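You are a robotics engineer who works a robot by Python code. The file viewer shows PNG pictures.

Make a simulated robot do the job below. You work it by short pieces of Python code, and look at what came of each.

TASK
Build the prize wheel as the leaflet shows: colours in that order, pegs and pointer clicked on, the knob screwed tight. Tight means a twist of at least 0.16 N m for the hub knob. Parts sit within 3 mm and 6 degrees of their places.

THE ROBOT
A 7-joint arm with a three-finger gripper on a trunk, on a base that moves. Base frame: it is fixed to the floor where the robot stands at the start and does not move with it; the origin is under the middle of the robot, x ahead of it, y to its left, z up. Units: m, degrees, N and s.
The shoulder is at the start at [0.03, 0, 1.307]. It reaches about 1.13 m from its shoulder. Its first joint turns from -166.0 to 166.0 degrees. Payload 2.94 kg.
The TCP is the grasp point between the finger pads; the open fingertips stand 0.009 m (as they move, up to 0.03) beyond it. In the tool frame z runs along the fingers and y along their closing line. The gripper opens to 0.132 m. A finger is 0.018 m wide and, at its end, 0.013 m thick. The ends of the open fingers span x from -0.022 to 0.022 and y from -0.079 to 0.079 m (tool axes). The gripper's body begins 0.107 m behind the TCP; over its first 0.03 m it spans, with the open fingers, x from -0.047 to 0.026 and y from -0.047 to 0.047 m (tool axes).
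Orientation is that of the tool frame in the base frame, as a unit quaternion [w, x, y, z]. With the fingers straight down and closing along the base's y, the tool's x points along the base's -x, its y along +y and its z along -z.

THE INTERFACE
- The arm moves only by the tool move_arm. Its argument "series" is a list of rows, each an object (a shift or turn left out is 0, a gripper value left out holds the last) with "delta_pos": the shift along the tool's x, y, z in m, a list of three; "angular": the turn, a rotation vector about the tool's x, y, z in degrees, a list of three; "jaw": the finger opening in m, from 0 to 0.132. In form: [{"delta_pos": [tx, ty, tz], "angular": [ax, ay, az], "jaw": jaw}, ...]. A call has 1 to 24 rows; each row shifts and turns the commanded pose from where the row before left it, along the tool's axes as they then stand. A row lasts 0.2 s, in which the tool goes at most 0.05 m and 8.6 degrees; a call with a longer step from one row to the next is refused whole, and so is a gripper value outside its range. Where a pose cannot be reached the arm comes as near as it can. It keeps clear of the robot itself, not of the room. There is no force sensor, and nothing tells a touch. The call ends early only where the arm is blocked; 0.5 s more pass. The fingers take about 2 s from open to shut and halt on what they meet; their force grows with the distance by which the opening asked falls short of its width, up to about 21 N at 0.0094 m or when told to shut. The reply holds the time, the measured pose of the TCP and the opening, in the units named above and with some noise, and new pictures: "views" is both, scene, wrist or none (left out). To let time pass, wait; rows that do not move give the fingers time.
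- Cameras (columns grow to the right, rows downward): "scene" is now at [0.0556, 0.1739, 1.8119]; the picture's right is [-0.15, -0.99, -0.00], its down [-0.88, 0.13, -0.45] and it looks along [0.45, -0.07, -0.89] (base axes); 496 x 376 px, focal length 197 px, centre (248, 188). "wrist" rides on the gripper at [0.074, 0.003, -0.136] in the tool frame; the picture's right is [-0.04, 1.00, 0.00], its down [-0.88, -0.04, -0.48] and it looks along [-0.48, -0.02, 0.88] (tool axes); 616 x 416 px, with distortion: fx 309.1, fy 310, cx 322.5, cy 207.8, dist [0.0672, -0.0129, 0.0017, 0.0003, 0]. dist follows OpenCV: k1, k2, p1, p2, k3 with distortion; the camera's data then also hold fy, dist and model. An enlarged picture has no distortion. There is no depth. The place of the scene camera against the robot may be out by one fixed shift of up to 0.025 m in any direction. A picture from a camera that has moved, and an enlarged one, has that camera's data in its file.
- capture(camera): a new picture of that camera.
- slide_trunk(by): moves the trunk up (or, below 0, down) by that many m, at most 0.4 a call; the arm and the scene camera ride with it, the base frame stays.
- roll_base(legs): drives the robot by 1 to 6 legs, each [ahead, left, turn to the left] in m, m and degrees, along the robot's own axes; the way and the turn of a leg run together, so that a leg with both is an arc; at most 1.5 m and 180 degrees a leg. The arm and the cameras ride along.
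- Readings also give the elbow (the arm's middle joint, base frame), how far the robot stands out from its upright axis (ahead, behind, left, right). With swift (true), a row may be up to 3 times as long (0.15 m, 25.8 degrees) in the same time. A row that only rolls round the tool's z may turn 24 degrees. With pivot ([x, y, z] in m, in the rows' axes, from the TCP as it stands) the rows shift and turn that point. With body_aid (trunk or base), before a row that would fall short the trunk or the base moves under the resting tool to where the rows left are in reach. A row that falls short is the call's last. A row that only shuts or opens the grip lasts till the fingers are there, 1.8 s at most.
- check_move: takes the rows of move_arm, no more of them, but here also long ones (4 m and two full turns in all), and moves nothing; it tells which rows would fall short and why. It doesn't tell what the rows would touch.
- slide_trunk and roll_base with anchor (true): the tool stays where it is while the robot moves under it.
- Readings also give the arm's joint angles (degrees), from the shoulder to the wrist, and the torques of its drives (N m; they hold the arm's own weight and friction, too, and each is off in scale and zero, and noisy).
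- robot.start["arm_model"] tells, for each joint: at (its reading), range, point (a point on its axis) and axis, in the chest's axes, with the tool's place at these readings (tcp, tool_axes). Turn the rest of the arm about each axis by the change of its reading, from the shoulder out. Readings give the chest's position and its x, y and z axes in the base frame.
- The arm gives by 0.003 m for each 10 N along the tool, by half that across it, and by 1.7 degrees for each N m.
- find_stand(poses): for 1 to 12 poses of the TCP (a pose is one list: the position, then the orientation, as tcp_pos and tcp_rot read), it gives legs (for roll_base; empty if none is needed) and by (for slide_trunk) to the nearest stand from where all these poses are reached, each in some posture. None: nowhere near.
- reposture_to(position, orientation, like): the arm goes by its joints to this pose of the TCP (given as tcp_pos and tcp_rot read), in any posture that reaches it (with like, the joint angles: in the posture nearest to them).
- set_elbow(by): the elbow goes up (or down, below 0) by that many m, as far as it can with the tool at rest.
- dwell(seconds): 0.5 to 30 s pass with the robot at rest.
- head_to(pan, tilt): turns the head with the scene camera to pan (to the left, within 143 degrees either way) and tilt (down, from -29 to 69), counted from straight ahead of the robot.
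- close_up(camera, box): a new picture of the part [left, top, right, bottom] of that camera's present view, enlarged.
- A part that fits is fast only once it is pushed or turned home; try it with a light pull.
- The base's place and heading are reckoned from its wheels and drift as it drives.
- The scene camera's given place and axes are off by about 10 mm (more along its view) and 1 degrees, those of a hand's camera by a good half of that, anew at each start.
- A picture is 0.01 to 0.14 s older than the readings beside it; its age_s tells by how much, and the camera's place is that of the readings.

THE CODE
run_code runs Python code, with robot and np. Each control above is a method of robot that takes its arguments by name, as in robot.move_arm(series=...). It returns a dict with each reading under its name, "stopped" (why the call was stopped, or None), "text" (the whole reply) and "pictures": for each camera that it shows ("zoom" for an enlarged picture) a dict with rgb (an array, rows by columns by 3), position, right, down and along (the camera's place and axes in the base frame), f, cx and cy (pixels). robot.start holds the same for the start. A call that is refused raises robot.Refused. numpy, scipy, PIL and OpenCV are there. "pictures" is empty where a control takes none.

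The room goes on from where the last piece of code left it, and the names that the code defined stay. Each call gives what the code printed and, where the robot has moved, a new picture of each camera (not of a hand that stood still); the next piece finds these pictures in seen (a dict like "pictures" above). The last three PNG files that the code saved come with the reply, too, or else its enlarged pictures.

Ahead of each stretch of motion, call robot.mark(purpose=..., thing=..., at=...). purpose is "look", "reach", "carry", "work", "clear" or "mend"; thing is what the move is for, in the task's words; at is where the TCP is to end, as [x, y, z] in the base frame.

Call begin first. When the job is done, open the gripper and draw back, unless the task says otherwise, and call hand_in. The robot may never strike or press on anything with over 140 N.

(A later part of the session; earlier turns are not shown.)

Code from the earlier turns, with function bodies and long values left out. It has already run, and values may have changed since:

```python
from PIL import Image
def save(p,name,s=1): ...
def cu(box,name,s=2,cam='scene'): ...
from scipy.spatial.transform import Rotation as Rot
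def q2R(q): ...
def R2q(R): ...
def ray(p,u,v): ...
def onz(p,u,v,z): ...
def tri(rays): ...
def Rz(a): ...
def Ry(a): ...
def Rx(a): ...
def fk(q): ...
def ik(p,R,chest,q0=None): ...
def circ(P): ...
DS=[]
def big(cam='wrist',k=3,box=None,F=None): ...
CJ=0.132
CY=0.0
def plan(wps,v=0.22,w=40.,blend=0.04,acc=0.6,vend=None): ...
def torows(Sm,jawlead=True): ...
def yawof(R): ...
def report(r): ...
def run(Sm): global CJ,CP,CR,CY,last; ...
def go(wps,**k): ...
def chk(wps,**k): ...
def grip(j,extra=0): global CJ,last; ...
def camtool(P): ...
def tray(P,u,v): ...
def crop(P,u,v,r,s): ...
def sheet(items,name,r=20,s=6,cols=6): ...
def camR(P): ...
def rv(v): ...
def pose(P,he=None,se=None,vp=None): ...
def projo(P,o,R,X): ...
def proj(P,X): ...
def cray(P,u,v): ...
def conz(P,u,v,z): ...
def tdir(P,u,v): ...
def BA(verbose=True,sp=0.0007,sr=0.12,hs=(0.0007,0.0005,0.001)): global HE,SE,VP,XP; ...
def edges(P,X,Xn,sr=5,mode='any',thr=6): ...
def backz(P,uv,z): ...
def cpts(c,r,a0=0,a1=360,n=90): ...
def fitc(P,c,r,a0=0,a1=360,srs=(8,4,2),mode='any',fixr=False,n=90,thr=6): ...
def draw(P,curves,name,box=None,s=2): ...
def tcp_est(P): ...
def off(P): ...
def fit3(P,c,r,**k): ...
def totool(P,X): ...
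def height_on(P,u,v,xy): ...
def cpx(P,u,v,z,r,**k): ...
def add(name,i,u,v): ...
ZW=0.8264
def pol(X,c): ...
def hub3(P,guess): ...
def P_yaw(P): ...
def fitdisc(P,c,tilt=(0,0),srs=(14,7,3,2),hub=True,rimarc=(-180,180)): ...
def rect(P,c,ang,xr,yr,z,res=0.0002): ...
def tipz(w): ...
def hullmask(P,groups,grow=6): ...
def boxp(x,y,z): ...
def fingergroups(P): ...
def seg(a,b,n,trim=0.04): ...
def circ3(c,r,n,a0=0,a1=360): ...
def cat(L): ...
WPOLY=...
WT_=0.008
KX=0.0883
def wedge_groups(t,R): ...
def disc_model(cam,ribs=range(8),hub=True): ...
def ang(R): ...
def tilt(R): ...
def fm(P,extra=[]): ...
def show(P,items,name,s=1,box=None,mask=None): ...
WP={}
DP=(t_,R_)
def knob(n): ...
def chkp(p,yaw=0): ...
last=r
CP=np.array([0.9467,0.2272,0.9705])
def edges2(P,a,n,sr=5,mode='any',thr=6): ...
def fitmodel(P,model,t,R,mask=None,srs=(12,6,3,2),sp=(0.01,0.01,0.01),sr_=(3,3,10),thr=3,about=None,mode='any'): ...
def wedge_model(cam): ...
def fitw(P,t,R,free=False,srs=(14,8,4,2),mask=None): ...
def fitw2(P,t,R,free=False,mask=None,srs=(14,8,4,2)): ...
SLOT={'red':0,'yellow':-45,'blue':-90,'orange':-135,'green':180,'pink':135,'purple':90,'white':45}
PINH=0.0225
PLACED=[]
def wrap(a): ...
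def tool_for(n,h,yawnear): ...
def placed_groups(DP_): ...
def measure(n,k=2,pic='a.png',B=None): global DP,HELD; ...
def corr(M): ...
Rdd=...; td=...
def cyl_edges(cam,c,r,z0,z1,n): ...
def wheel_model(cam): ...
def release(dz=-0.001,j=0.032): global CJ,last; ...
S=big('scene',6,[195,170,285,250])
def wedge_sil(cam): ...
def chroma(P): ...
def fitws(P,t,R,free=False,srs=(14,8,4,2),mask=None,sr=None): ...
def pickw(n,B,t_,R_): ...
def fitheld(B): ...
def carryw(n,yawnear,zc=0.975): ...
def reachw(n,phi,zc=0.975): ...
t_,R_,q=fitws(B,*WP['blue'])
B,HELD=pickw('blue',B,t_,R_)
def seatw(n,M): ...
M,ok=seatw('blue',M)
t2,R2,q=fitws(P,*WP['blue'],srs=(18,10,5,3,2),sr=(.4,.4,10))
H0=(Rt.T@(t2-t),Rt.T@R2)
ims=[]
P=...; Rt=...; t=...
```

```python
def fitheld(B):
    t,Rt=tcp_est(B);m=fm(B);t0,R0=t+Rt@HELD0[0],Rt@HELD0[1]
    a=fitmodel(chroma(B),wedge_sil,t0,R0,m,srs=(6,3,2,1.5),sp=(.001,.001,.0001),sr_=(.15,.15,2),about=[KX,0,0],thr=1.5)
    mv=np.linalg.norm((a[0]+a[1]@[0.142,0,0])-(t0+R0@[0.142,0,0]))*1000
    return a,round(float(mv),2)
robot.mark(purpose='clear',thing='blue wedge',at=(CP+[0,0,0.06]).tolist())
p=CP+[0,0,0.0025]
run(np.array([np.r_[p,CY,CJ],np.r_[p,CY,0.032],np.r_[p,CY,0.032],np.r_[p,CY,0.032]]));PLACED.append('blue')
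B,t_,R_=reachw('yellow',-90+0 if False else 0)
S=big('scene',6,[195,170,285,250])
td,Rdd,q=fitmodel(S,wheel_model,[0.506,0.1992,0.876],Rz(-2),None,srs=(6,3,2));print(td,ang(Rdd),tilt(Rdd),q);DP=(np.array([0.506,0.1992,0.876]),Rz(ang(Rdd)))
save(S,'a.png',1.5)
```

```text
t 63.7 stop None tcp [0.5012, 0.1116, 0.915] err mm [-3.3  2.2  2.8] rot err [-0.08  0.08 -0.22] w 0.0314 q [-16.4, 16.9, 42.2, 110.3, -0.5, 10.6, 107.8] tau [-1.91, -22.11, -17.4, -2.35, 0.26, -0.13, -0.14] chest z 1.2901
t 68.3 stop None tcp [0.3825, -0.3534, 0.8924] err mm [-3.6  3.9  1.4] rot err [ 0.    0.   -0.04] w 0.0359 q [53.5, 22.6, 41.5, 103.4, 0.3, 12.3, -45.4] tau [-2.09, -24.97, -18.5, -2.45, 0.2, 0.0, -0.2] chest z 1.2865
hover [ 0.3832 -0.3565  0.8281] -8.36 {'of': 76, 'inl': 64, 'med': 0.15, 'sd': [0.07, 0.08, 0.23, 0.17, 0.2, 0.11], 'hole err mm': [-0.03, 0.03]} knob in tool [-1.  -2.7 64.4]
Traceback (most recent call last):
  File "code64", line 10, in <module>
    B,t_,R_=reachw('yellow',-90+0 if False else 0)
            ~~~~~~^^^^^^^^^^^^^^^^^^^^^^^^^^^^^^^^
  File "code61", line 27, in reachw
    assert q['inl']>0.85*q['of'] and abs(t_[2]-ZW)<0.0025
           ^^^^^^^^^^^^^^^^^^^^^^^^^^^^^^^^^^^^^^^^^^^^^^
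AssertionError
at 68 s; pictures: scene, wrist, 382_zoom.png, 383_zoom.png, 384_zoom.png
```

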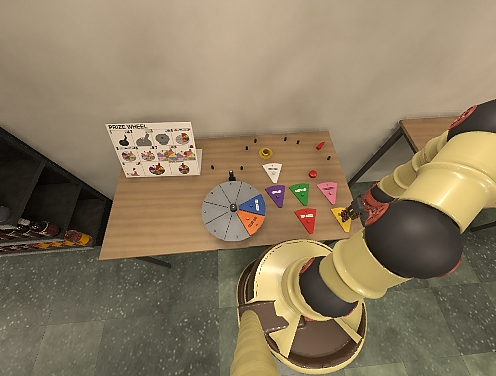

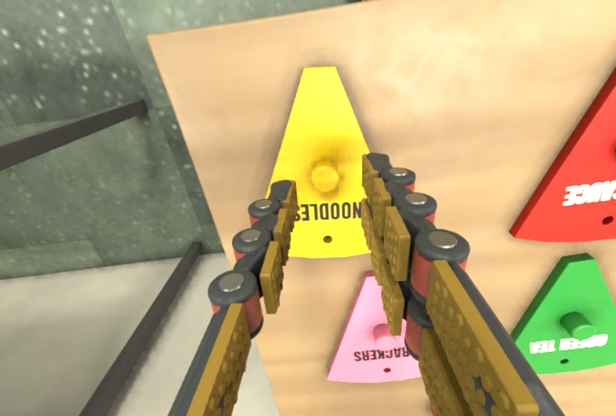

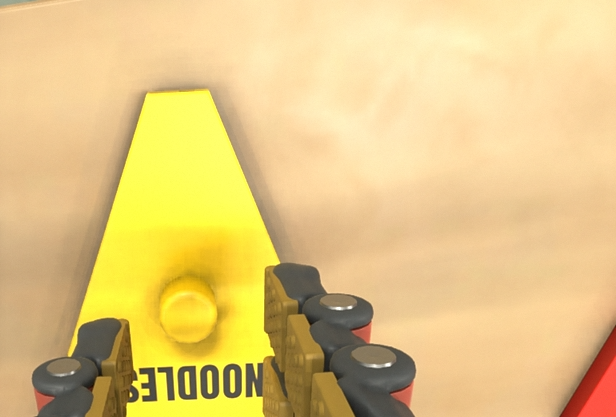

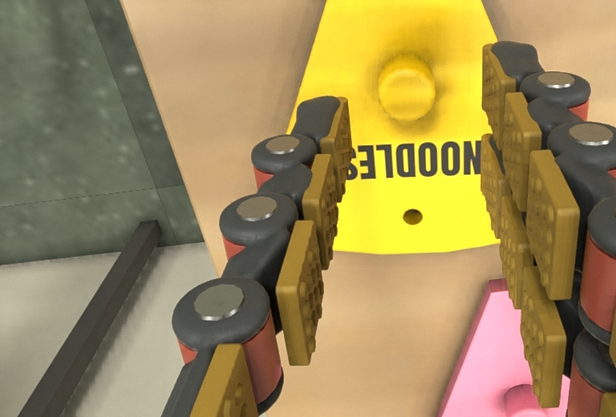

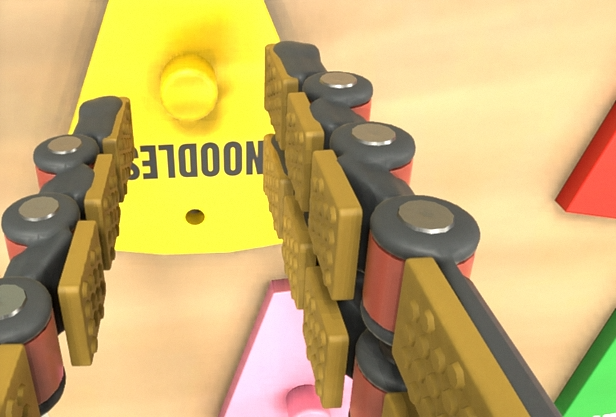

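```python
def wheel_scene(pic='b.png'):
    global DP
    S=big('scene',6,[195,170,285,250])
    td,Rdd,q=fitmodel(S,wheel_model,[0.506,0.1992,0.876],Rz(ang(DP[1])),None,srs=(6,3,2),sr_=(1,1,10));print('scene wheel',td,round(ang(Rdd),2),tilt(Rdd),q['inl'],q['of'])
    DP=(np.array([0.506,0.1992,0.876]),Rz(ang(Rdd)))
    if pic: save(S,pic,1.2)
def reachw(n,phi,zc=0.975):
    k=knob(n);yaw=wrap(ang(WP[n][1])-phi);OFF=np.array([-0.003,0.003,0.002])
    robot.mark(purpose='reach',thing=n+' wedge',at=[k[0],k[1],0.858])
    go([(np.r_[CP[:2],zc],None,0.034),(np.r_[k[:2],zc-0.01]-OFF,yaw,0.036),(np.r_[k[:2],0.893]-OFF,yaw,0.036)],blend=0.035,vend=0.35)
    B=big(k=2,box=[120,20,540,340])
    t_,R_,q=fitws(B,*WP[n]);print('hover',t_+R_@[KX,0,0],round(ang(R_),2),q,'knob in tool',(totool(B,t_+R_@[KX,0,0])*1000).round(1))
    show(B,[(wedge_model,t_,R_)],'a.png',0.8)
    assert q['inl']>0.75*q['of'] and abs(t_[2]-ZW)<0.003
    return B,t_,R_
def pickw(n,B,t_,R_):
    global HELD,HELD0
    t,Rt=tcp_est(B);kk=t_+R_@[KX,0,0];d=kk-(t+Rt@[0,0,0.0322])
    go([(CP+[d[0],d[1],d[2]*0.4],None,0.034),(CP+d,None,0.030)],v=0.1,blend=0.01,vend=0.2)
    grip(0.004)
    B=big(k=3,box=[190,40,470,310]);t2,R2,q=fitws(B,t_,R_,srs=(24,12,6,3,2),sr=(.3,.3,10))
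    t,Rt=tcp_est(B);print('held',n,t2+R2@[KX,0,0],round(ang(R2),2),tilt(R2),q,'knob in tool',totool(B,t2+R2@[KX,0,0])*1000)
    HELD=HELD0=(Rt.T@(t2-t),Rt.T@R2);show(B,[(wedge_model,t2,R2)],'a.png',0.8)
    assert 0.014<last['width']<0.019 and q['inl']>0.7*q['of'] and np.linalg.norm(q['hole err mm'])<0.5
wheel_scene()
B=DS[36];t_,R_,q=fitws(B,*WP['yellow'])
pickw('yellow',B,t_,R_)
M=carryw('yellow',-45)
```

```text
scene wheel [0.5067 0.1997 0.8756] 0.14 [ 0.05 -0.04] 486 524
t 69.3 stop None tcp [0.3825, -0.3545, 0.8607] err mm [-4.2  5.6  1.9] rot err [-0.19  0.47 -0.15] w 0.0298 q [53.4, 26.6, 42.8, 100.6, -1.8, 10.0, -43.2] tau [-1.59, -26.01, -18.3, -1.96, 0.22, -0.04, -0.17] chest z 1.2864
t 70.3 stop None tcp [0.3826, -0.3545, 0.861] err mm [-4.1  5.6  2.2] rot err [-0.09  0.35 -0.15] w 0.0169 q [53.4, 26.5, 42.7, 100.6, -1.9, 10.1, -43.1] tau [-2.25, -25.82, -18.09, -1.87, 0.17, -0.02, -0.13] chest z 1.2864
held yellow [ 0.3834 -0.354   0.8271] -9.54 [-0.28 -0.02] {'of': 60, 'inl': 60, 'med': 0.15, 'sd': [0.03, 0.05, 0.26, 0.26, 0.25, 0.07], 'hole err mm': [0.19, -0.06]} knob in tool [-1.2055 -0.0145 34.3678]
t 75.0 stop None tcp [0.567, 0.137, 0.946] err mm [-1.7  1.2  3. ] rot err [-0.02  0.26  0.01] w 0.0169 q [-17.1, 18.5, 38.5, 102.8, 0.3, 20.3, 60.7] tau [-2.02, -25.45, -19.71, -3.73, 0.17, -0.11, -0.16] chest z 1.2885
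39 wedge 0.53 49 58 tilt [-0.18  0.26] knob in tool [-1.5 -0.4 34.4] | disc [0.5055 0.1985 0.8755] 0.17 [-0.02  0.05] 146 155 sd [0.05, 0.03, 0.33] off [-2.8  1.5  1.1]
  pin-hole mm [ 1.61  0.5  -3.84] rad/tan [0.78 1.49] heading err 0.1 tip [  1.47   0.34 -25.81] height above seat 26.1
at 75 s; pictures: scene, wrist, b.png, a.png
```

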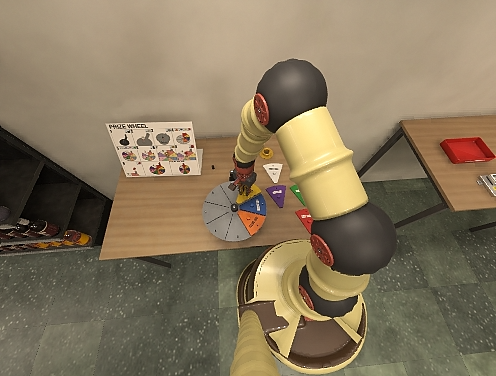

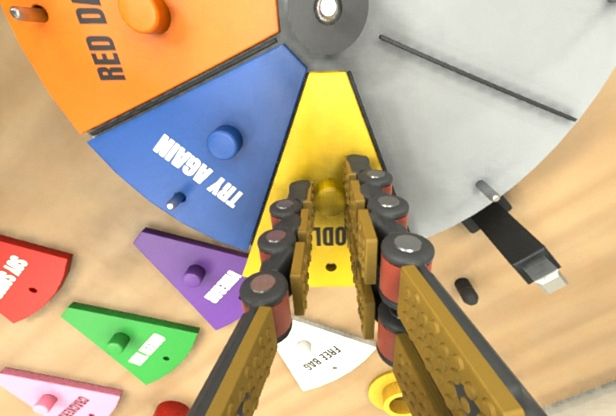

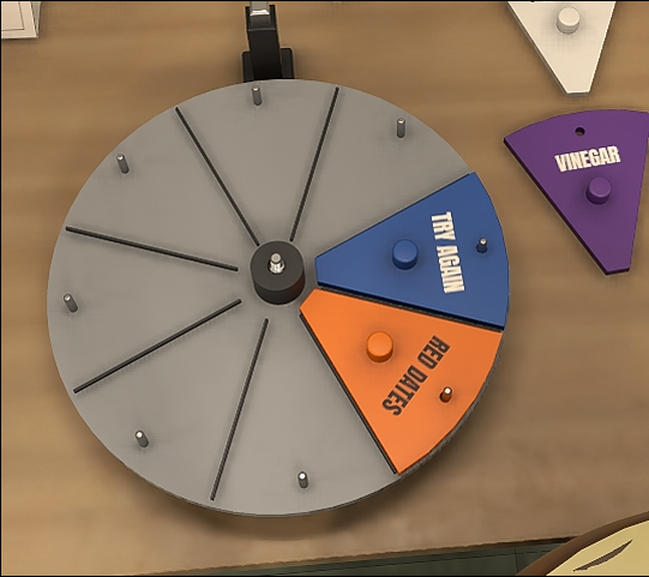

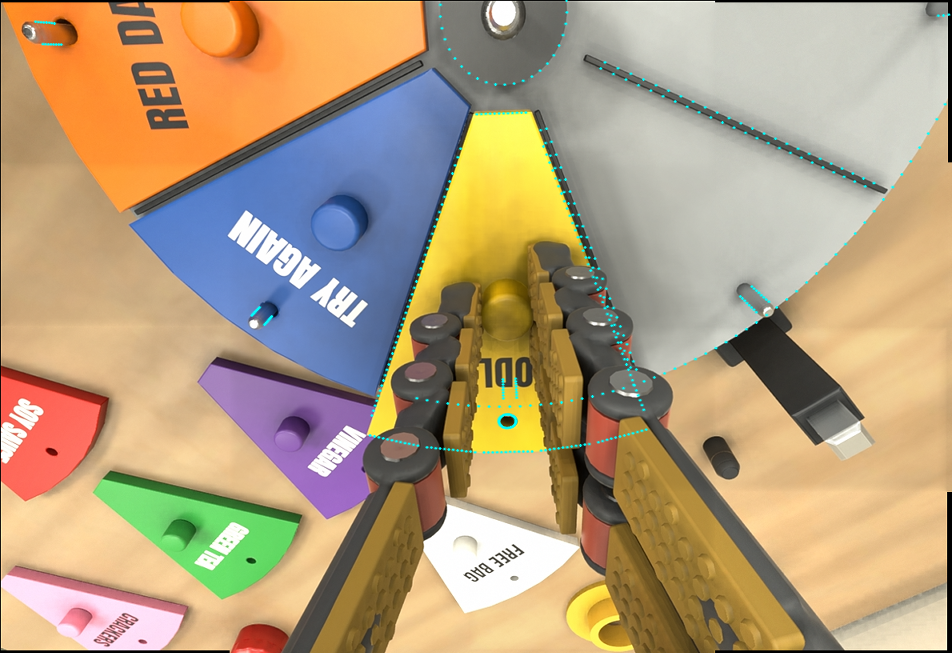

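```python
def check_placed(B,names,extra=[]):
    td,Rdd=DP;m=fm(B,extra)
    for n in names:
        Rs=Rdd@Rz(SLOT[n]);t0=td+Rdd@[0,0,WT_]
        a=fitmodel(B,wedge_model,t0,Rs,m,srs=(5,3,2),sp=(.002,.002,.002),sr_=(1,1,2),about=[0.1,0,0],thr=4)
        print(n,'tip',(Rs.T@(a[0]+a[1]@[0.0262,0,0]-t0)*1000-[26.2,0,0]).round(1),'hole',(Rs.T@(a[0]+a[1]@[0.142,0,0]-t0)*1000-[142,0,0]).round(1),'rot',Rot.from_matrix(Rs.T@a[1]).as_rotvec(degrees=True).round(1),a[2]['inl'],a[2]['of'])
check_placed(M['B'],['blue','orange'],wedge_groups(M['tw'],M['Rw']))
Z=big(k=3,box=[70,20,330,270]);save(Z,'a.png',1.1)
```

```text
blue tip [ 0.1 -0.5  3.9] hole [ 0.  -0.6  0.5] rot [ 0.9  1.7 -0. ] 116 148
orange tip [-0.8 -0.8 -1.3] hole [-0.8 -0.7 -0.2] rot [ 0.6 -0.5  0. ] 104 119
at 75 s; pictures: a.png
```

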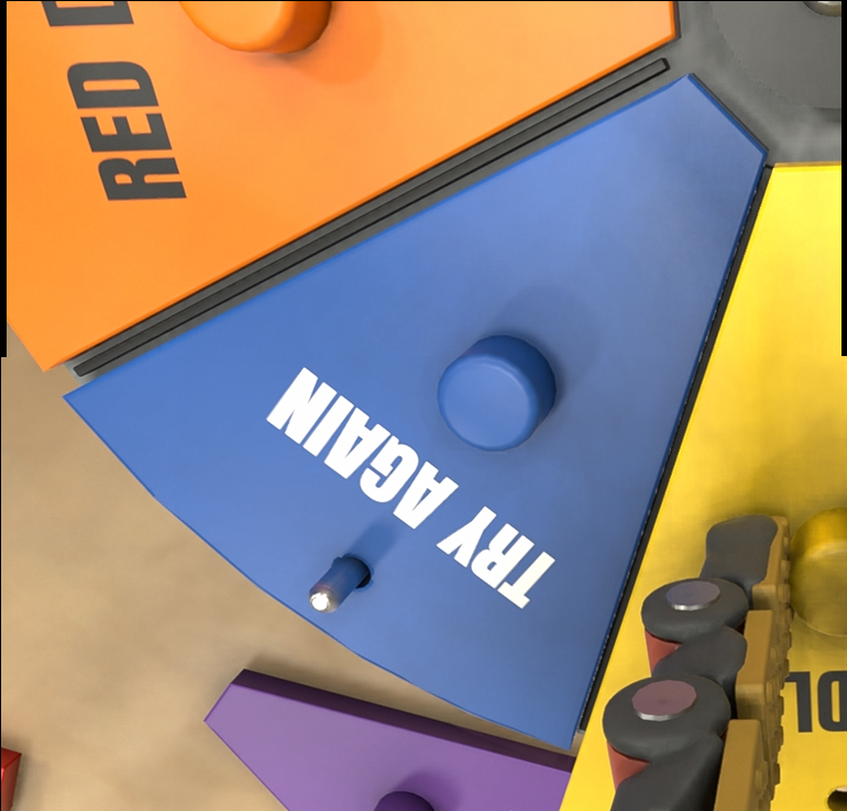

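```python
def check_placed(B,names,extra=[],DP_=None,sz=0.003):
    td,Rdd=DP_ or DP;m=fm(B,extra);C=chroma(B)
    for n in names:
        Rs=Rdd@Rz(SLOT[n]);t0=td+Rdd@[0,0,WT_]
        a=fitmodel(C,wedge_sil,t0,Rs,m,srs=(6,3,2),sp=(.002,.002,sz),sr_=(sz*400,sz*400,2),about=[0.1,0,0],thr=2)
        print(n,'tip',(Rs.T@(a[0]+a[1]@[0.0262,0,0]-t0)*1000-[26.2,0,0]).round(1),'hole',(Rs.T@(a[0]+a[1]@[0.142,0,0]-t0)*1000-[142,0,0]).round(1),'rot',Rot.from_matrix(Rs.T@a[1]).as_rotvec(degrees=True).round(1),a[2]['inl'],a[2]['of'],a[2]['med'])
check_placed(Z,['blue'],wedge_groups(M['tw'],M['Rw']));check_placed(Z,['blue'],wedge_groups(M['tw'],M['Rw']),sz=1e-5)
def seatw(n,M):
    d,da=corr(M);gap=-M['e'][2]
    go([(CP+d+[0,0,-0.3*gap],CY+da,None),(CP+d+[0,0,-gap-0.0075],CY+da,None)],v=0.025,blend=0.001,vend=0.1)
    M=measure(n)
    if np.linalg.norm(M['e'][:2])>0.0018 or M['e'][2]<0.004: print('CHECK');return M,False
    d,da=corr(M)
    go([(CP+0.5*d+[0,0,-M['h']],CY+da*0.7,None)],v=0.035,vend=0.1)
    M=measure(n);return M,M['h']<0.002
M,ok=seatw('yellow',M);print(ok)
```

```text
blue tip [0.4 1.  2.7] hole [ 0.4  0.6 -0.1] rot [ 0.2  1.4 -0.2] 112 112 0.06
blue tip [ 0.   1.2 -0. ] hole [0.  0.7 0. ] rot [ 0.  -0.  -0.2] 100 112 0.1
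t 76.3 stop None tcp [0.5677, 0.1375, 0.9322] err mm [-2.6  1.3  0.5] rot err [-0.02  0.26 -0.09] w 0.0169 q [-17.0, 20.0, 39.0, 101.8, 0.2, 19.2, 60.8] tau [-2.86, -25.76, -19.56, -3.54, 0.1, -0.12, -0.14] chest z 1.2885
41 wedge 0.63 47 57 tilt [-0.22  0.29] knob in tool [-1.6 -0.4 34.4] | disc [0.5059 0.2005 0.876 ] 0.19 [-0.07  0.1 ] 129 137 sd [0.05, 0.04, 0.32] off [-1.9  3.   0.1]
  pin-hole mm [-0.5   0.7   9.08] rad/tan [-0.83  0.14] heading err 0.1 tip [ -0.62   0.52 -12.92] height above seat 13.19
t 77.3 stop None tcp [0.568, 0.1378, 0.918] err mm [-2.   1.3 -0.5] rot err [ 0.09  0.21 -0.17] w 0.0169 q [-17.1, 21.4, 39.7, 101.0, 0.2, 17.9, 60.8] tau [-1.73, -25.52, -19.46, -3.38, 0.03, -0.1, -0.13] chest z 1.2886
42 wedge 0.81 47 59 tilt [-0.61  0.61] knob in tool [-0.5  0.1 34.2] | disc [0.5063 0.1985 0.8761] 0.19 [0.06 0.08] 112 119 sd [0.06, 0.06, 0.35] off [-1.5  1.2 -0.3]
  pin-hole mm [ 0.23 -0.93 21.9 ] rad/tan [ 0.82 -0.54] heading err 0.17 tip [-0.05 -1.19  1.12] height above seat -0.2
True
at 77 s; pictures: scene, wrist, a.png
```

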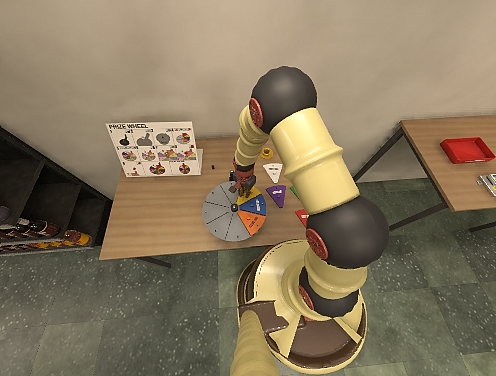

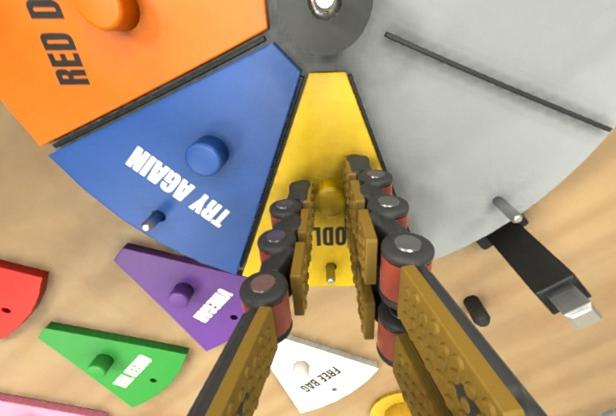

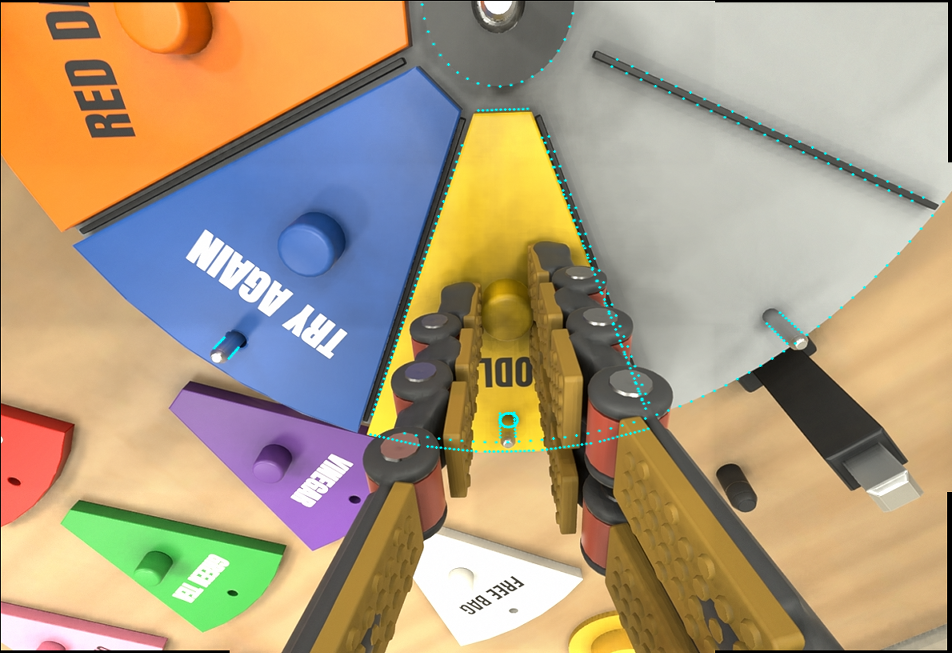

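```python
Z=big(k=6,box=[215,20,385,150]);save(Z,'a.png',1.2)
check_placed(M['B'],['blue','orange'],wedge_groups(M['tw'],M['Rw']))
Z2=big(k=3,box=[40,0,330,290]);check_placed(Z2,['blue'],wedge_groups(M['tw'],M['Rw']))
```

```text
blue tip [0.3 1.2 3.6] hole [ 0.3  0.6 -0.2] rot [ 0.4  1.9 -0.3] 151 152 0.11
orange tip [ 0.  -0.6 -0.8] hole [ 0.  -0.7 -1.4] rot [-0.   0.3 -0. ] 60 60 0.04
blue tip [0.4 1.2 3.2] hole [ 0.4  0.6 -0.4] rot [ 0.4  1.8 -0.3] 147 152 0.11
at 77 s; pictures: a.png
```

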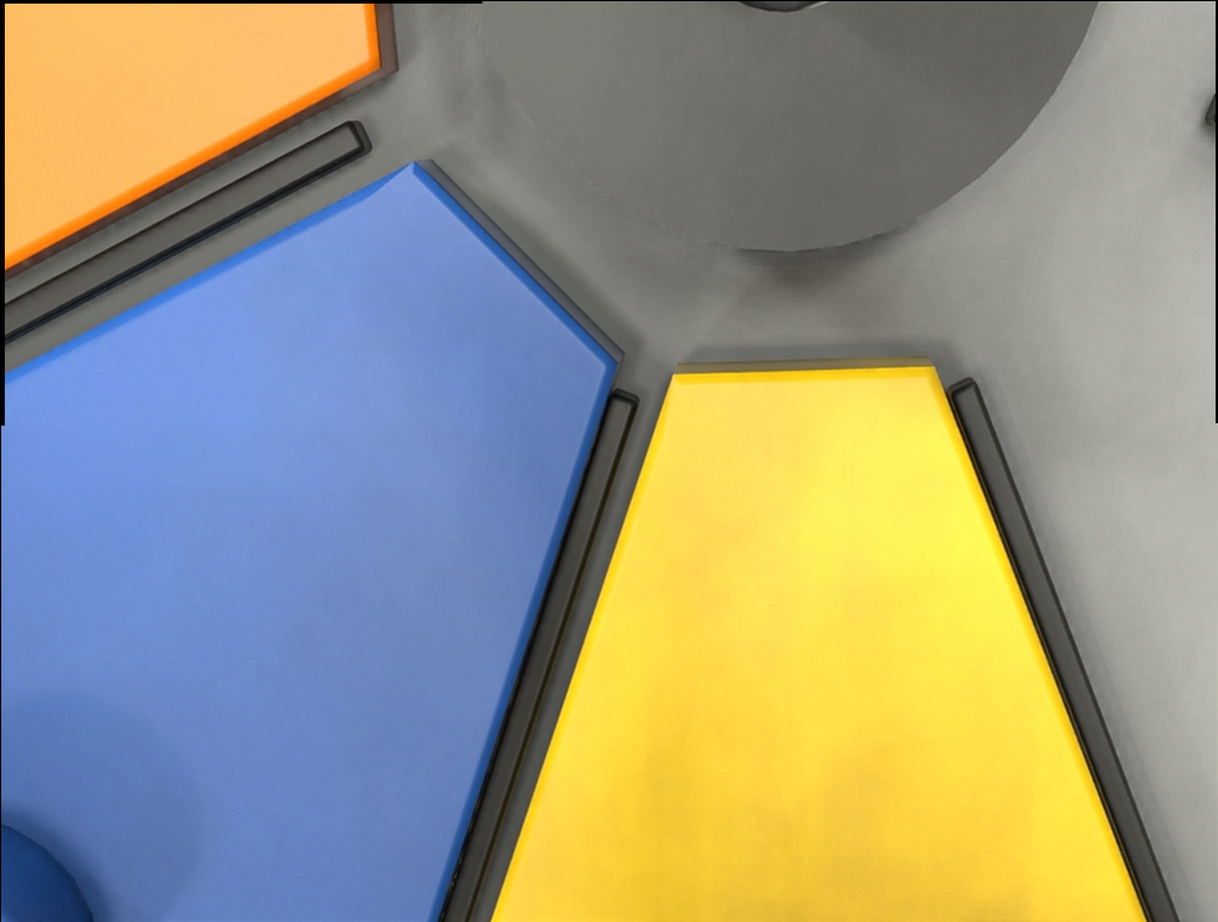

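```python
def wedge_top(cam):
    L=[]
    for i in range(8):
        a,b=WPOLY[i],WPOLY[(i+1)%8];ln=np.linalg.norm(b-a);L.append(seg([*a,0],[*b,0],max(12,int(ln/0.003)),0.06))
    return cat(L)
td,Rdd=DP
for n,pp in[('blue',[(414,162),(619.5,361)]),('yellow',[(674,375),(934.5,366)])]:
    Rs=Rdd@Rz(SLOT[n])
    for h in(0.008,0.011):
        Q=[Rs.T@(conz(Z,u/1.2,v/1.2,td[2]+h)-td)*1000 for u,v in pp];print(n,h,Q[0].round(2),Q[1].round(2),np.linalg.norm(Q[0]-Q[1]).round(2))
Rs=Rdd@Rz(-67.5);print('rib',[(Rs.T@(conz(Z,u/1.2,v/1.2,td[2]+0.003)-td)*1000).round(2) for u,v in[(614,391),(638,400),(442,921),(480,921)]],'blue edge',[(Rs.T@(conz(Z,u/1.2,v/1.2,td[2]+0.008)-td)*1000).round(2) for u,v in[(619.5,361),(607,397),(436,921)]])
m=fm(Z2,wedge_groups(M['tw'],M['Rw']));Rs=Rdd@Rz(-90);t0=td+Rdd@[0,0,WT_]
a=fitmodel(chroma(Z2),wedge_top,t0,Rs,m,srs=(6,3,2),sp=(.002,.002,.003),sr_=(2,2,2),about=[0.1,0,0],thr=2)
print('tip',(Rs.T@(a[0]+a[1]@[0.0262,0,0]-t0)*1000-[26.2,0,0]).round(1),'hole',(Rs.T@(a[0]+a[1]@[0.142,0,0]-t0)*1000-[142,0,0]).round(1),'rot',Rot.from_matrix(Rs.T@a[1]).as_rotvec(degrees=True).round(1),a[2])
S=big('scene',6,[195,170,285,250]);save(S,'a.png',2)
```

```text
blue 0.008 [25.98 -7.4   7.96] [25.76  9.71  7.97] 17.11
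blue 0.011 [25.66 -7.13 10.96] [25.44  9.66 10.97] 16.79
yellow 0.008 [26.04 -7.82  7.98] [26.01  9.32  8.01] 17.14
yellow 0.011 [25.76 -7.69 10.98] [25.73  9.12 11.01] 16.81
rib [array([29.95, -0.76,  2.97]), array([29.91,  0.95,  2.98]), array([69.97, -0.93,  2.94]), array([68.94,  1.78,  2.94])] blue edge [array([27.52, -0.89,  7.97]), array([29.88, -0.95,  7.97]), array([68.32, -1.21,  7.94])]
tip [-0.1  1.1 -1.7] hole [-0.1  0.7 -0.4] rot [ 0.2 -0.6 -0.2] {'of': 150, 'inl': 140, 'med': 0.23, 'sd': [0.02, 0.03, 0.17, 0.16, 0.05, 0.02]}
at 77 s; pictures: a.png
```

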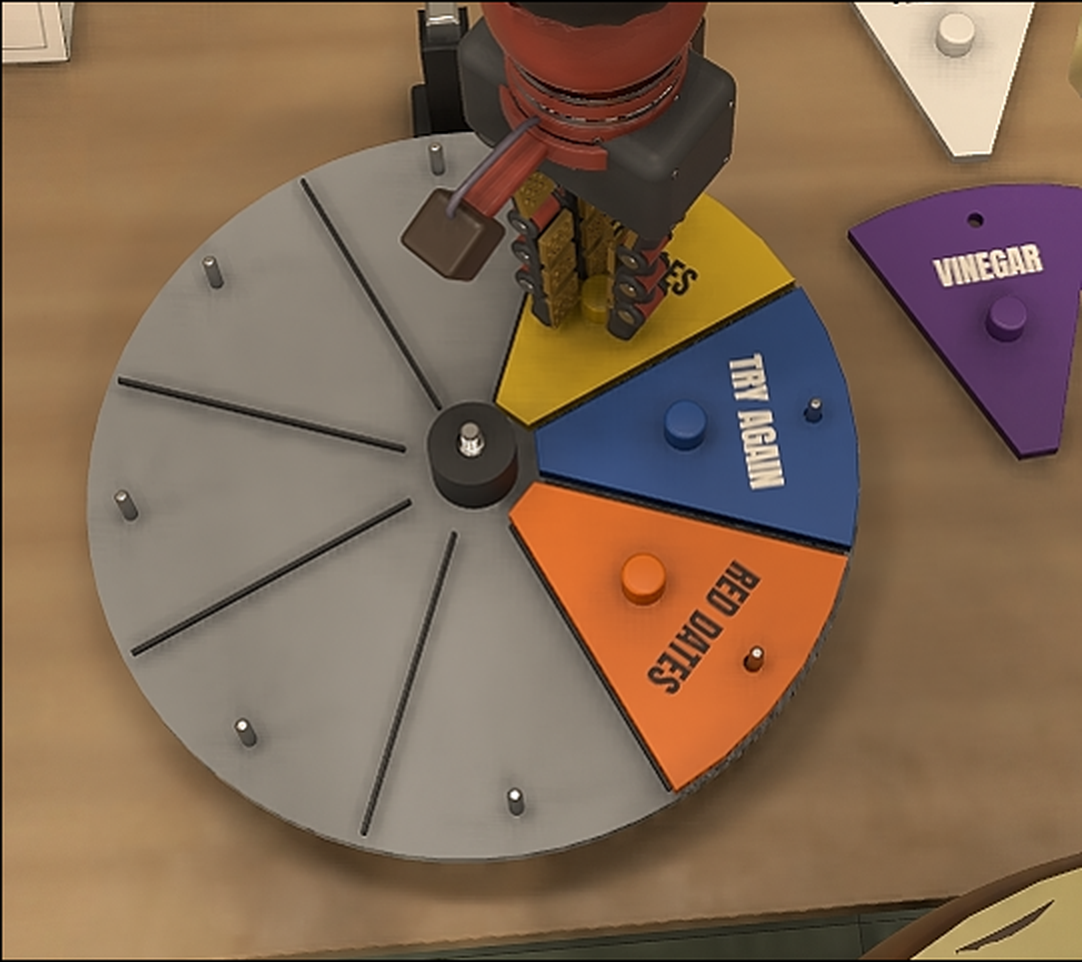

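```python
WPOLY[0]=(0.0260,-0.00857);WPOLY[7]=(0.0260,0.00857)
def wedge_sil(cam):
    L=[]
    for i in range(8):
        a,b=WPOLY[i],WPOLY[(i+1)%8];ln=np.linalg.norm(b-a);nr=np.array([b[1]-a[1],a[0]-b[0]])/ln;f=(cam[:2]-a)@nr/cam[2]
        if 0.12<f<0.25 and ln<0.03: continue
        z=-WT_ if f>0.12 else 0
        L.append(seg([*a,z],[*b,z],max(12,int(ln/0.003)),0.06))
    return cat(L)
def letgo(n,dz=0.0):
    robot.mark(purpose='clear',thing=n+' wedge',at=(CP+[0,0,0.06]).tolist())
    p=CP+[0,0,dz];run(np.array([np.r_[p,CY,0.032]]*3));PLACED.append(n)
letgo('yellow')
B,t_,R_=reachw('red',0)
wheel_scene(None)
pickw('red',B,t_,R_)
M=carryw('red',0)
```

```text
t 78.7 stop None tcp [0.5677, 0.1379, 0.9178] err mm [-2.3  1.4 -0.7] rot err [-0.02  0.26 -0.17] w 0.0314 q [-17.2, 21.4, 39.7, 101.0, 0.1, 17.9, 61.0] tau [-2.05, -25.17, -19.79, -3.37, 0.22, -0.01, -0.17] chest z 1.2885
t 81.9 stop None tcp [0.4025, -0.17, 0.8946] err mm [-4.6  2.6  3.6] rot err [-0.11  0.23 -0.21] w 0.0357 q [31.1, 13.1, 50.2, 114.4, -3.6, 2.3, -25.6] tau [-2.66, -19.85, -15.49, -0.53, 0.09, 0.09, -0.18] chest z 1.2917
hover [ 0.4037 -0.1688  0.8281] -1.67 {'of': 77, 'inl': 77, 'med': 0.21, 'sd': [0.05, 0.07, 0.23, 0.17, 0.18, 0.11], 'hole err mm': [0.05, -0.11]} knob in tool [-1.2  0.9 67. ]
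scene wheel [0.5068 0.1998 0.8756] 0.17 [0.06 0.02] 405 451
t 83.4 stop None tcp [0.4034, -0.1707, 0.8575] err mm [-4.7  1.1  1.3] rot err [ 0.    0.11 -0.1 ] w 0.0335 q [31.4, 16.2, 55.0, 109.0, -6.4, -0.1, -23.0] tau [-2.39, -19.63, -16.03, -0.31, 0.33, -0.21, -0.14] chest z 1.2917
t 85.0 stop None tcp [0.4034, -0.1697, 0.8576] err mm [-4.7  2.1  1.4] rot err [ 0.    0.23 -0.1 ] w 0.0166 q [31.0, 15.9, 55.4, 108.7, -6.3, 0.1, -22.8] tau [-1.71, -20.46, -15.48, 0.14, 0.19, -0.08, -0.17] chest z 1.2917
held red [ 0.4041 -0.1688  0.8271] -2.51 [-0.42 -0.12] {'of': 60, 'inl': 60, 'med': 0.05, 'sd': [0.03, 0.05, 0.18, 0.26, 0.15, 0.06], 'hole err mm': [0.17, -0.03]} knob in tool [-1.0102  0.1376 31.1428]
t 89.3 stop None tcp [0.5926, 0.1993, 0.941] err mm [-1.7  2.   1.2] rot err [-0.23  0.23  0.11] w 0.0166 q [-22.8, 21.4, 39.4, 94.4, -0.1, 24.7, 22.3] tau [-1.86, -26.51, -21.45, -5.19, 0.16, 0.07, -0.18] chest z 1.2868
49 wedge 0.9 45 59 tilt [-0.62  0.09] knob in tool [-0.6 -0.1 31.1] | disc [0.5067 0.1994 0.8752] 0.19 [-0.03 -0.01] 135 141 sd [0.02, 0.06, 0.35] off [-0.8  2.1 -1.2]
  pin-hole mm [ 0.98  1.09 -2.28] rad/tan [0.99 1.09] heading err 0.65 tip [  0.99  -0.21 -23.58] height above seat 24.23
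at 89 s; pictures: scene, wrist, a.png
```

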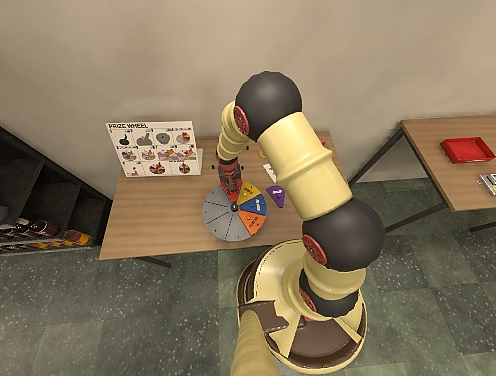

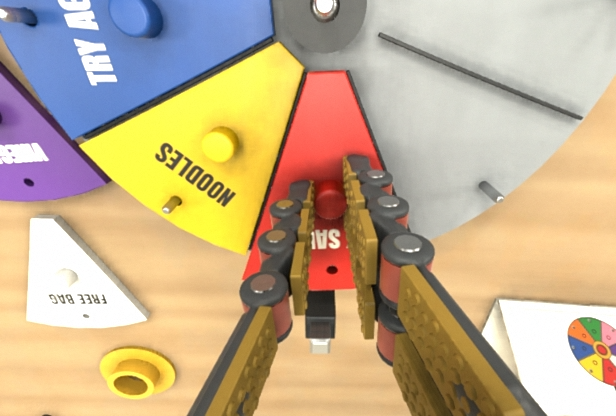

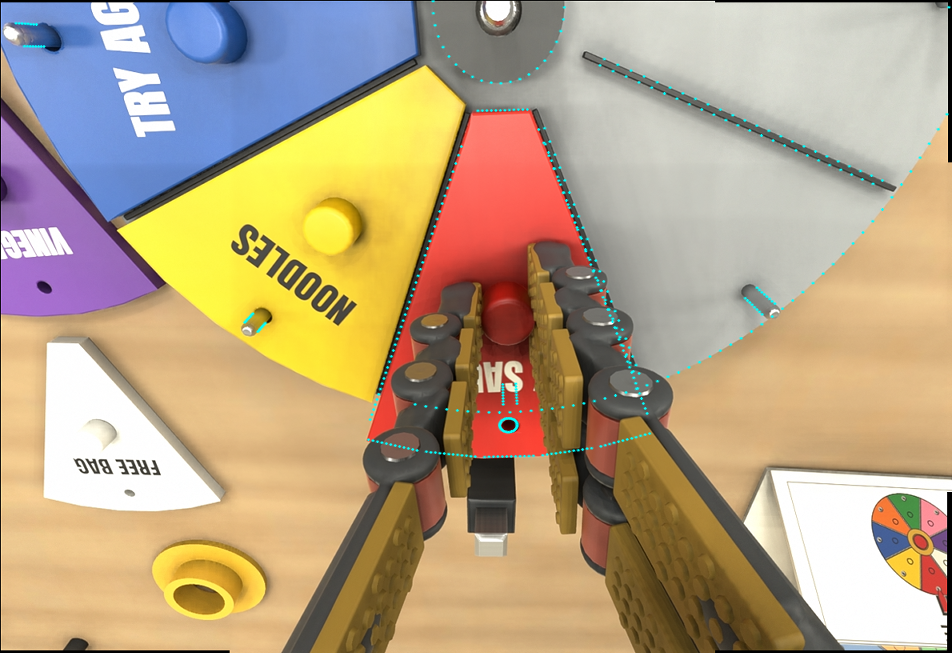

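```python
def fitheld(B):
    t,Rt=tcp_est(B);t0,R0=t+Rt@HELD0[0],Rt@HELD0[1];h=t0+R0@[0.142,0,0]
    try: c,r_,qq=fitc(B,h,0.0035,srs=(4,2),mode='up',n=36,thr=3,fixr=True);e=((c-h)[:2]*1000).round(2)
    except Exception: e=None
    return (t0,R0,{'inl':'-','of':'-'}),e
M=measure('red',B=M['B'],pic=None)
M,ok=seatw('red',M);print(ok)
```

```text
49 wedge [0.2  0.02] - - tilt [-0.51  0.1 ] knob in tool [-1.   0.1 31.1] | disc [0.5067 0.1994 0.8752] 0.19 [-0.03 -0.02] 136 142 sd [0.02, 0.06, 0.35] off [-0.8  2.1 -1.2]
  pin-hole mm [ 0.55  0.34 -2.11] rad/tan [0.55 0.34] heading err 0.05 tip [  0.55   0.24 -23.63] height above seat 24.15
t 90.2 stop None tcp [0.5922, 0.1989, 0.9317] err mm [-2.6  1.3  1.5] rot err [-0.23  0.23  0.05] w 0.0166 q [-22.9, 22.3, 39.7, 94.0, -0.1, 23.9, 22.4] tau [-1.87, -27.2, -21.35, -5.17, 0.22, 0.02, -0.15] chest z 1.2868
50 wedge [0.14 0.03] - - tilt [-0.52  0.16] knob in tool [-1.   0.1 31.1] | disc [0.5066 0.1992 0.8758] 0.22 [-0.03  0.01] 127 136 sd [0.02, 0.06, 0.32] off [-1.5  1.8  0.4]
  pin-hole mm [0.6  0.25 6.5 ] rad/tan [0.6  0.25] heading err 0.04 tip [  0.61   0.16 -15.  ] height above seat 15.54
t 91.5 stop None tcp [0.5941, 0.1999, 0.9154] err mm [-1.   2.2  0.8] rot err [-0.12  0.11  0.02] w 0.0166 q [-22.9, 24.0, 40.3, 93.0, -0.1, 22.5, 22.3] tau [-2.8, -27.62, -20.79, -4.08, 0.15, 0.03, -0.15] chest z 1.2868
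51 wedge [-0.05 -0.04] - - tilt [-0.6   0.05] knob in tool [-1.   0.1 31.1] | disc [0.5055 0.1991 0.8763] 0.35 [ 0.06 -0.  ] 121 126 sd [0.02, 0.06, 0.28] off [-1.8  1.6  0.3]
  pin-hole mm [-0.54  0.45 22.27] rad/tan [-0.56  0.45] heading err 0.26 tip [-0.57 -0.07  1.09] height above seat -0.38
True
at 92 s; pictures: scene, wrist, a.png
```

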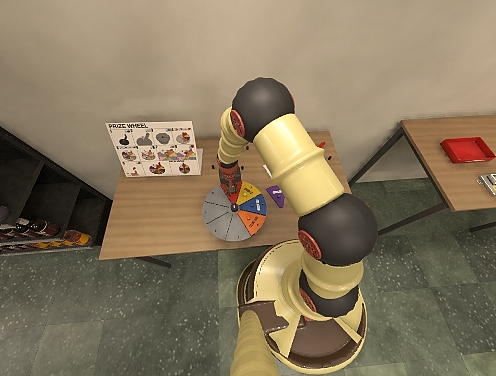

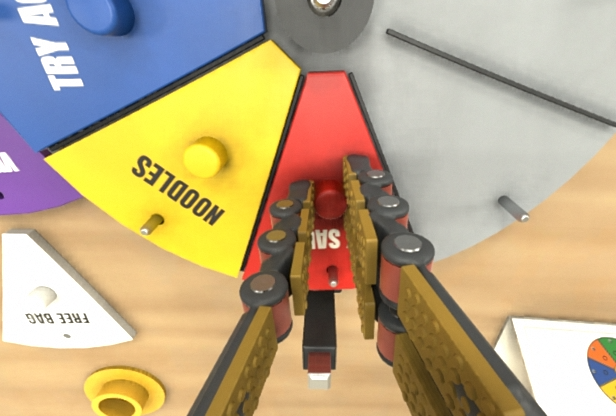

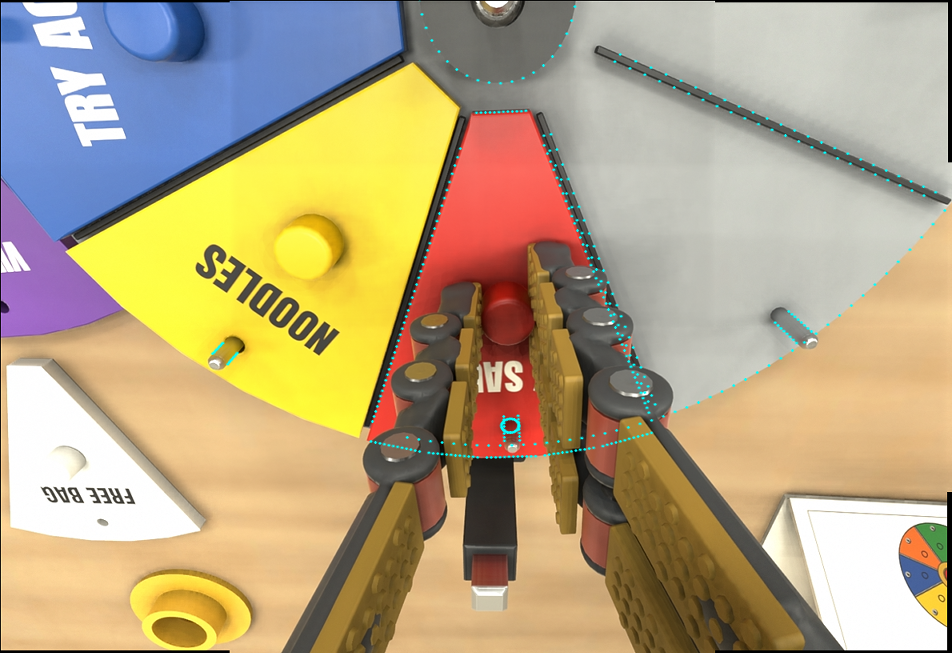

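```python
letgo('red')
B,t_,R_=reachw('white',0)
wheel_scene(None)
pickw('white',B,t_,R_)
M=carryw('white',45,0.98)
```

```text
t 92.7 stop None tcp [0.5937, 0.2001, 0.9158] err mm [-1.4  2.4  1.2] rot err [-0.23  0.23  0.02] w 0.0318 q [-22.9, 24.0, 40.3, 93.0, -0.1, 22.7, 22.4] tau [-1.85, -25.96, -20.53, -4.35, 0.33, 0.08, -0.19] chest z 1.2868
t 96.3 stop None tcp [0.7123, -0.0534, 0.8898] err mm [-2.4  1.6 -1.2] rot err [0.01 0.23 0.05] w 0.0359 q [5.2, 35.0, 36.0, 80.3, 0.1, 28.6, -1.6] tau [-1.95, -31.53, -22.51, -5.7, 0.17, -0.02, -0.22] chest z 1.2875
hover [ 0.7112 -0.0534  0.8267] -3.65 {'of': 77, 'inl': 77, 'med': 0.09, 'sd': [0.04, 0.07, 0.22, 0.17, 0.18, 0.1], 'hole err mm': [-0.36, 0.07]} knob in tool [ 1.1  1.  63.1]
scene wheel [0.5066 0.1997 0.8759] 0.62 [0.07 0.08] 324 378
t 98.1 stop None tcp [0.709, -0.0522, 0.8607] err mm [-4.6  1.7  0.6] rot err [0.01 0.23 0.05] w 0.0302 q [5.1, 37.9, 36.7, 78.7, 0.0, 26.7, -1.3] tau [-1.66, -33.17, -22.0, -4.96, 0.26, 0.03, -0.26] chest z 1.2875
t 99.1 stop None tcp [0.7089, -0.0527, 0.8611] err mm [-4.7  1.2  1. ] rot err [-0.1   0.35 -0.06] w 0.0174 q [5.1, 37.9, 36.7, 78.7, -0.1, 26.8, -1.3] tau [-1.88, -32.38, -22.0, -5.34, 0.21, 0.02, -0.19] chest z 1.2875
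held white [ 0.7104 -0.0533  0.827 ] -4.18 [ 0.27 -0.01] {'of': 60, 'inl': 60, 'med': 0.03, 'sd': [0.03, 0.05, 0.18, 0.25, 0.15, 0.06], 'hole err mm': [-0.31, 0.02]} knob in tool [-1.7342 -0.0899 34.2247]
t 102.5 stop None tcp [0.5659, 0.2594, 0.9443] err mm [-1.6  0.3  0.9] rot err [-0.26  0.02 -0.33] w 0.0174 q [-30.2, 20.8, 39.7, 94.0, -0.2, 25.4, -15.3] tau [-1.29, -26.77, -21.81, -5.41, 0.22, 0.02, -0.2] chest z 1.2884
55 wedge [-0.33 -0.23] - - tilt [-0.01 -0.02] knob in tool [-1.7 -0.1 34.2] | disc [0.507  0.2007 0.8762] 0.66 [-0.07 -0.1 ] 140 146 sd [0.04, 0.05, 0.32] off [-1.3  1.4  1. ]
  pin-hole mm [ 1.02  2.35 -3.16] rad/tan [2.39 0.91] heading err 0.36 tip [  1.56   1.89 -25.86] height above seat 25.76
at 103 s; pictures: scene, wrist, a.png
```

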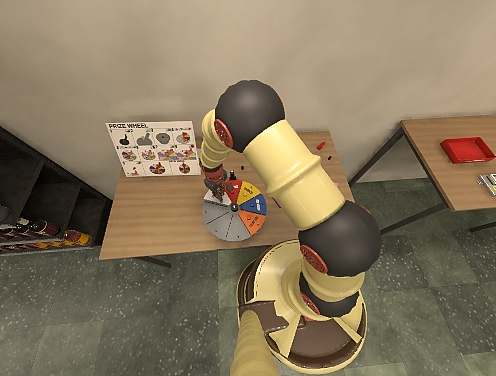

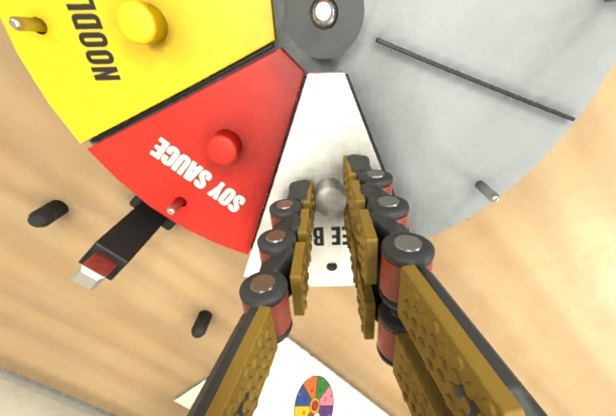

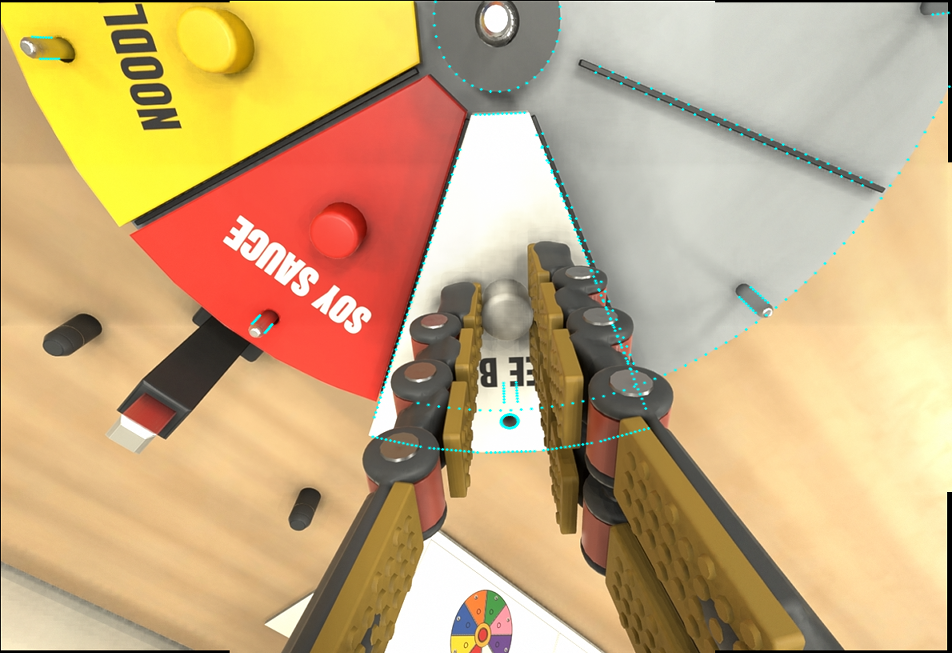

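```python
M,ok=seatw('white',M);print(ok)
```

```text
t 103.6 stop None tcp [0.5661, 0.2627, 0.9325] err mm [-2.7  1.5 -0.2] rot err [-0.24  0.27 -0.07] w 0.0174 q [-30.6, 22.2, 40.0, 93.0, -0.2, 24.8, -15.4] tau [-1.55, -27.48, -22.02, -5.15, 0.26, -0.02, -0.19] chest z 1.2884
56 wedge [-0.34 -0.31] - - tilt [0.08 0.21] knob in tool [-1.7 -0.1 34.2] | disc [0.5062 0.1993 0.8757] 1.05 [-0.02  0.06] 122 129 sd [0.04, 0.06, 0.35] off [-2.7  1.7  0.1]
  pin-hole mm [ 0.   -0.78  7.72] rad/tan [-0.56 -0.55] heading err 0.27 tip [  0.4   -1.18 -15.14] height above seat 14.95
t 104.7 stop None tcp [0.566, 0.2647, 0.9205] err mm [-2.8  3.9  2.7] rot err [-0.3   0.12 -0.36] w 0.0174 q [-30.6, 23.7, 40.5, 92.1, -0.3, 23.7, -15.3] tau [-1.98, -27.45, -21.28, -5.32, 0.35, -0.36, -0.19] chest z 1.2884
57 wedge [-0.49 -0.47] - - tilt [0.07 0.11] knob in tool [-1.7 -0.1 34.2] | disc [0.5074 0.2004 0.8758] 1.14 [-0.01  0.01] 118 123 sd [0.04, 0.05, 0.31] off [-1.6  3.3  1.2]
  pin-hole mm [-0.15 -0.68 21.74] rad/tan [-0.59 -0.37] heading err 0.44 tip [ 0.49 -1.3  -1.03] height above seat 0.88
True
at 105 s; pictures: scene, wrist, a.png
```

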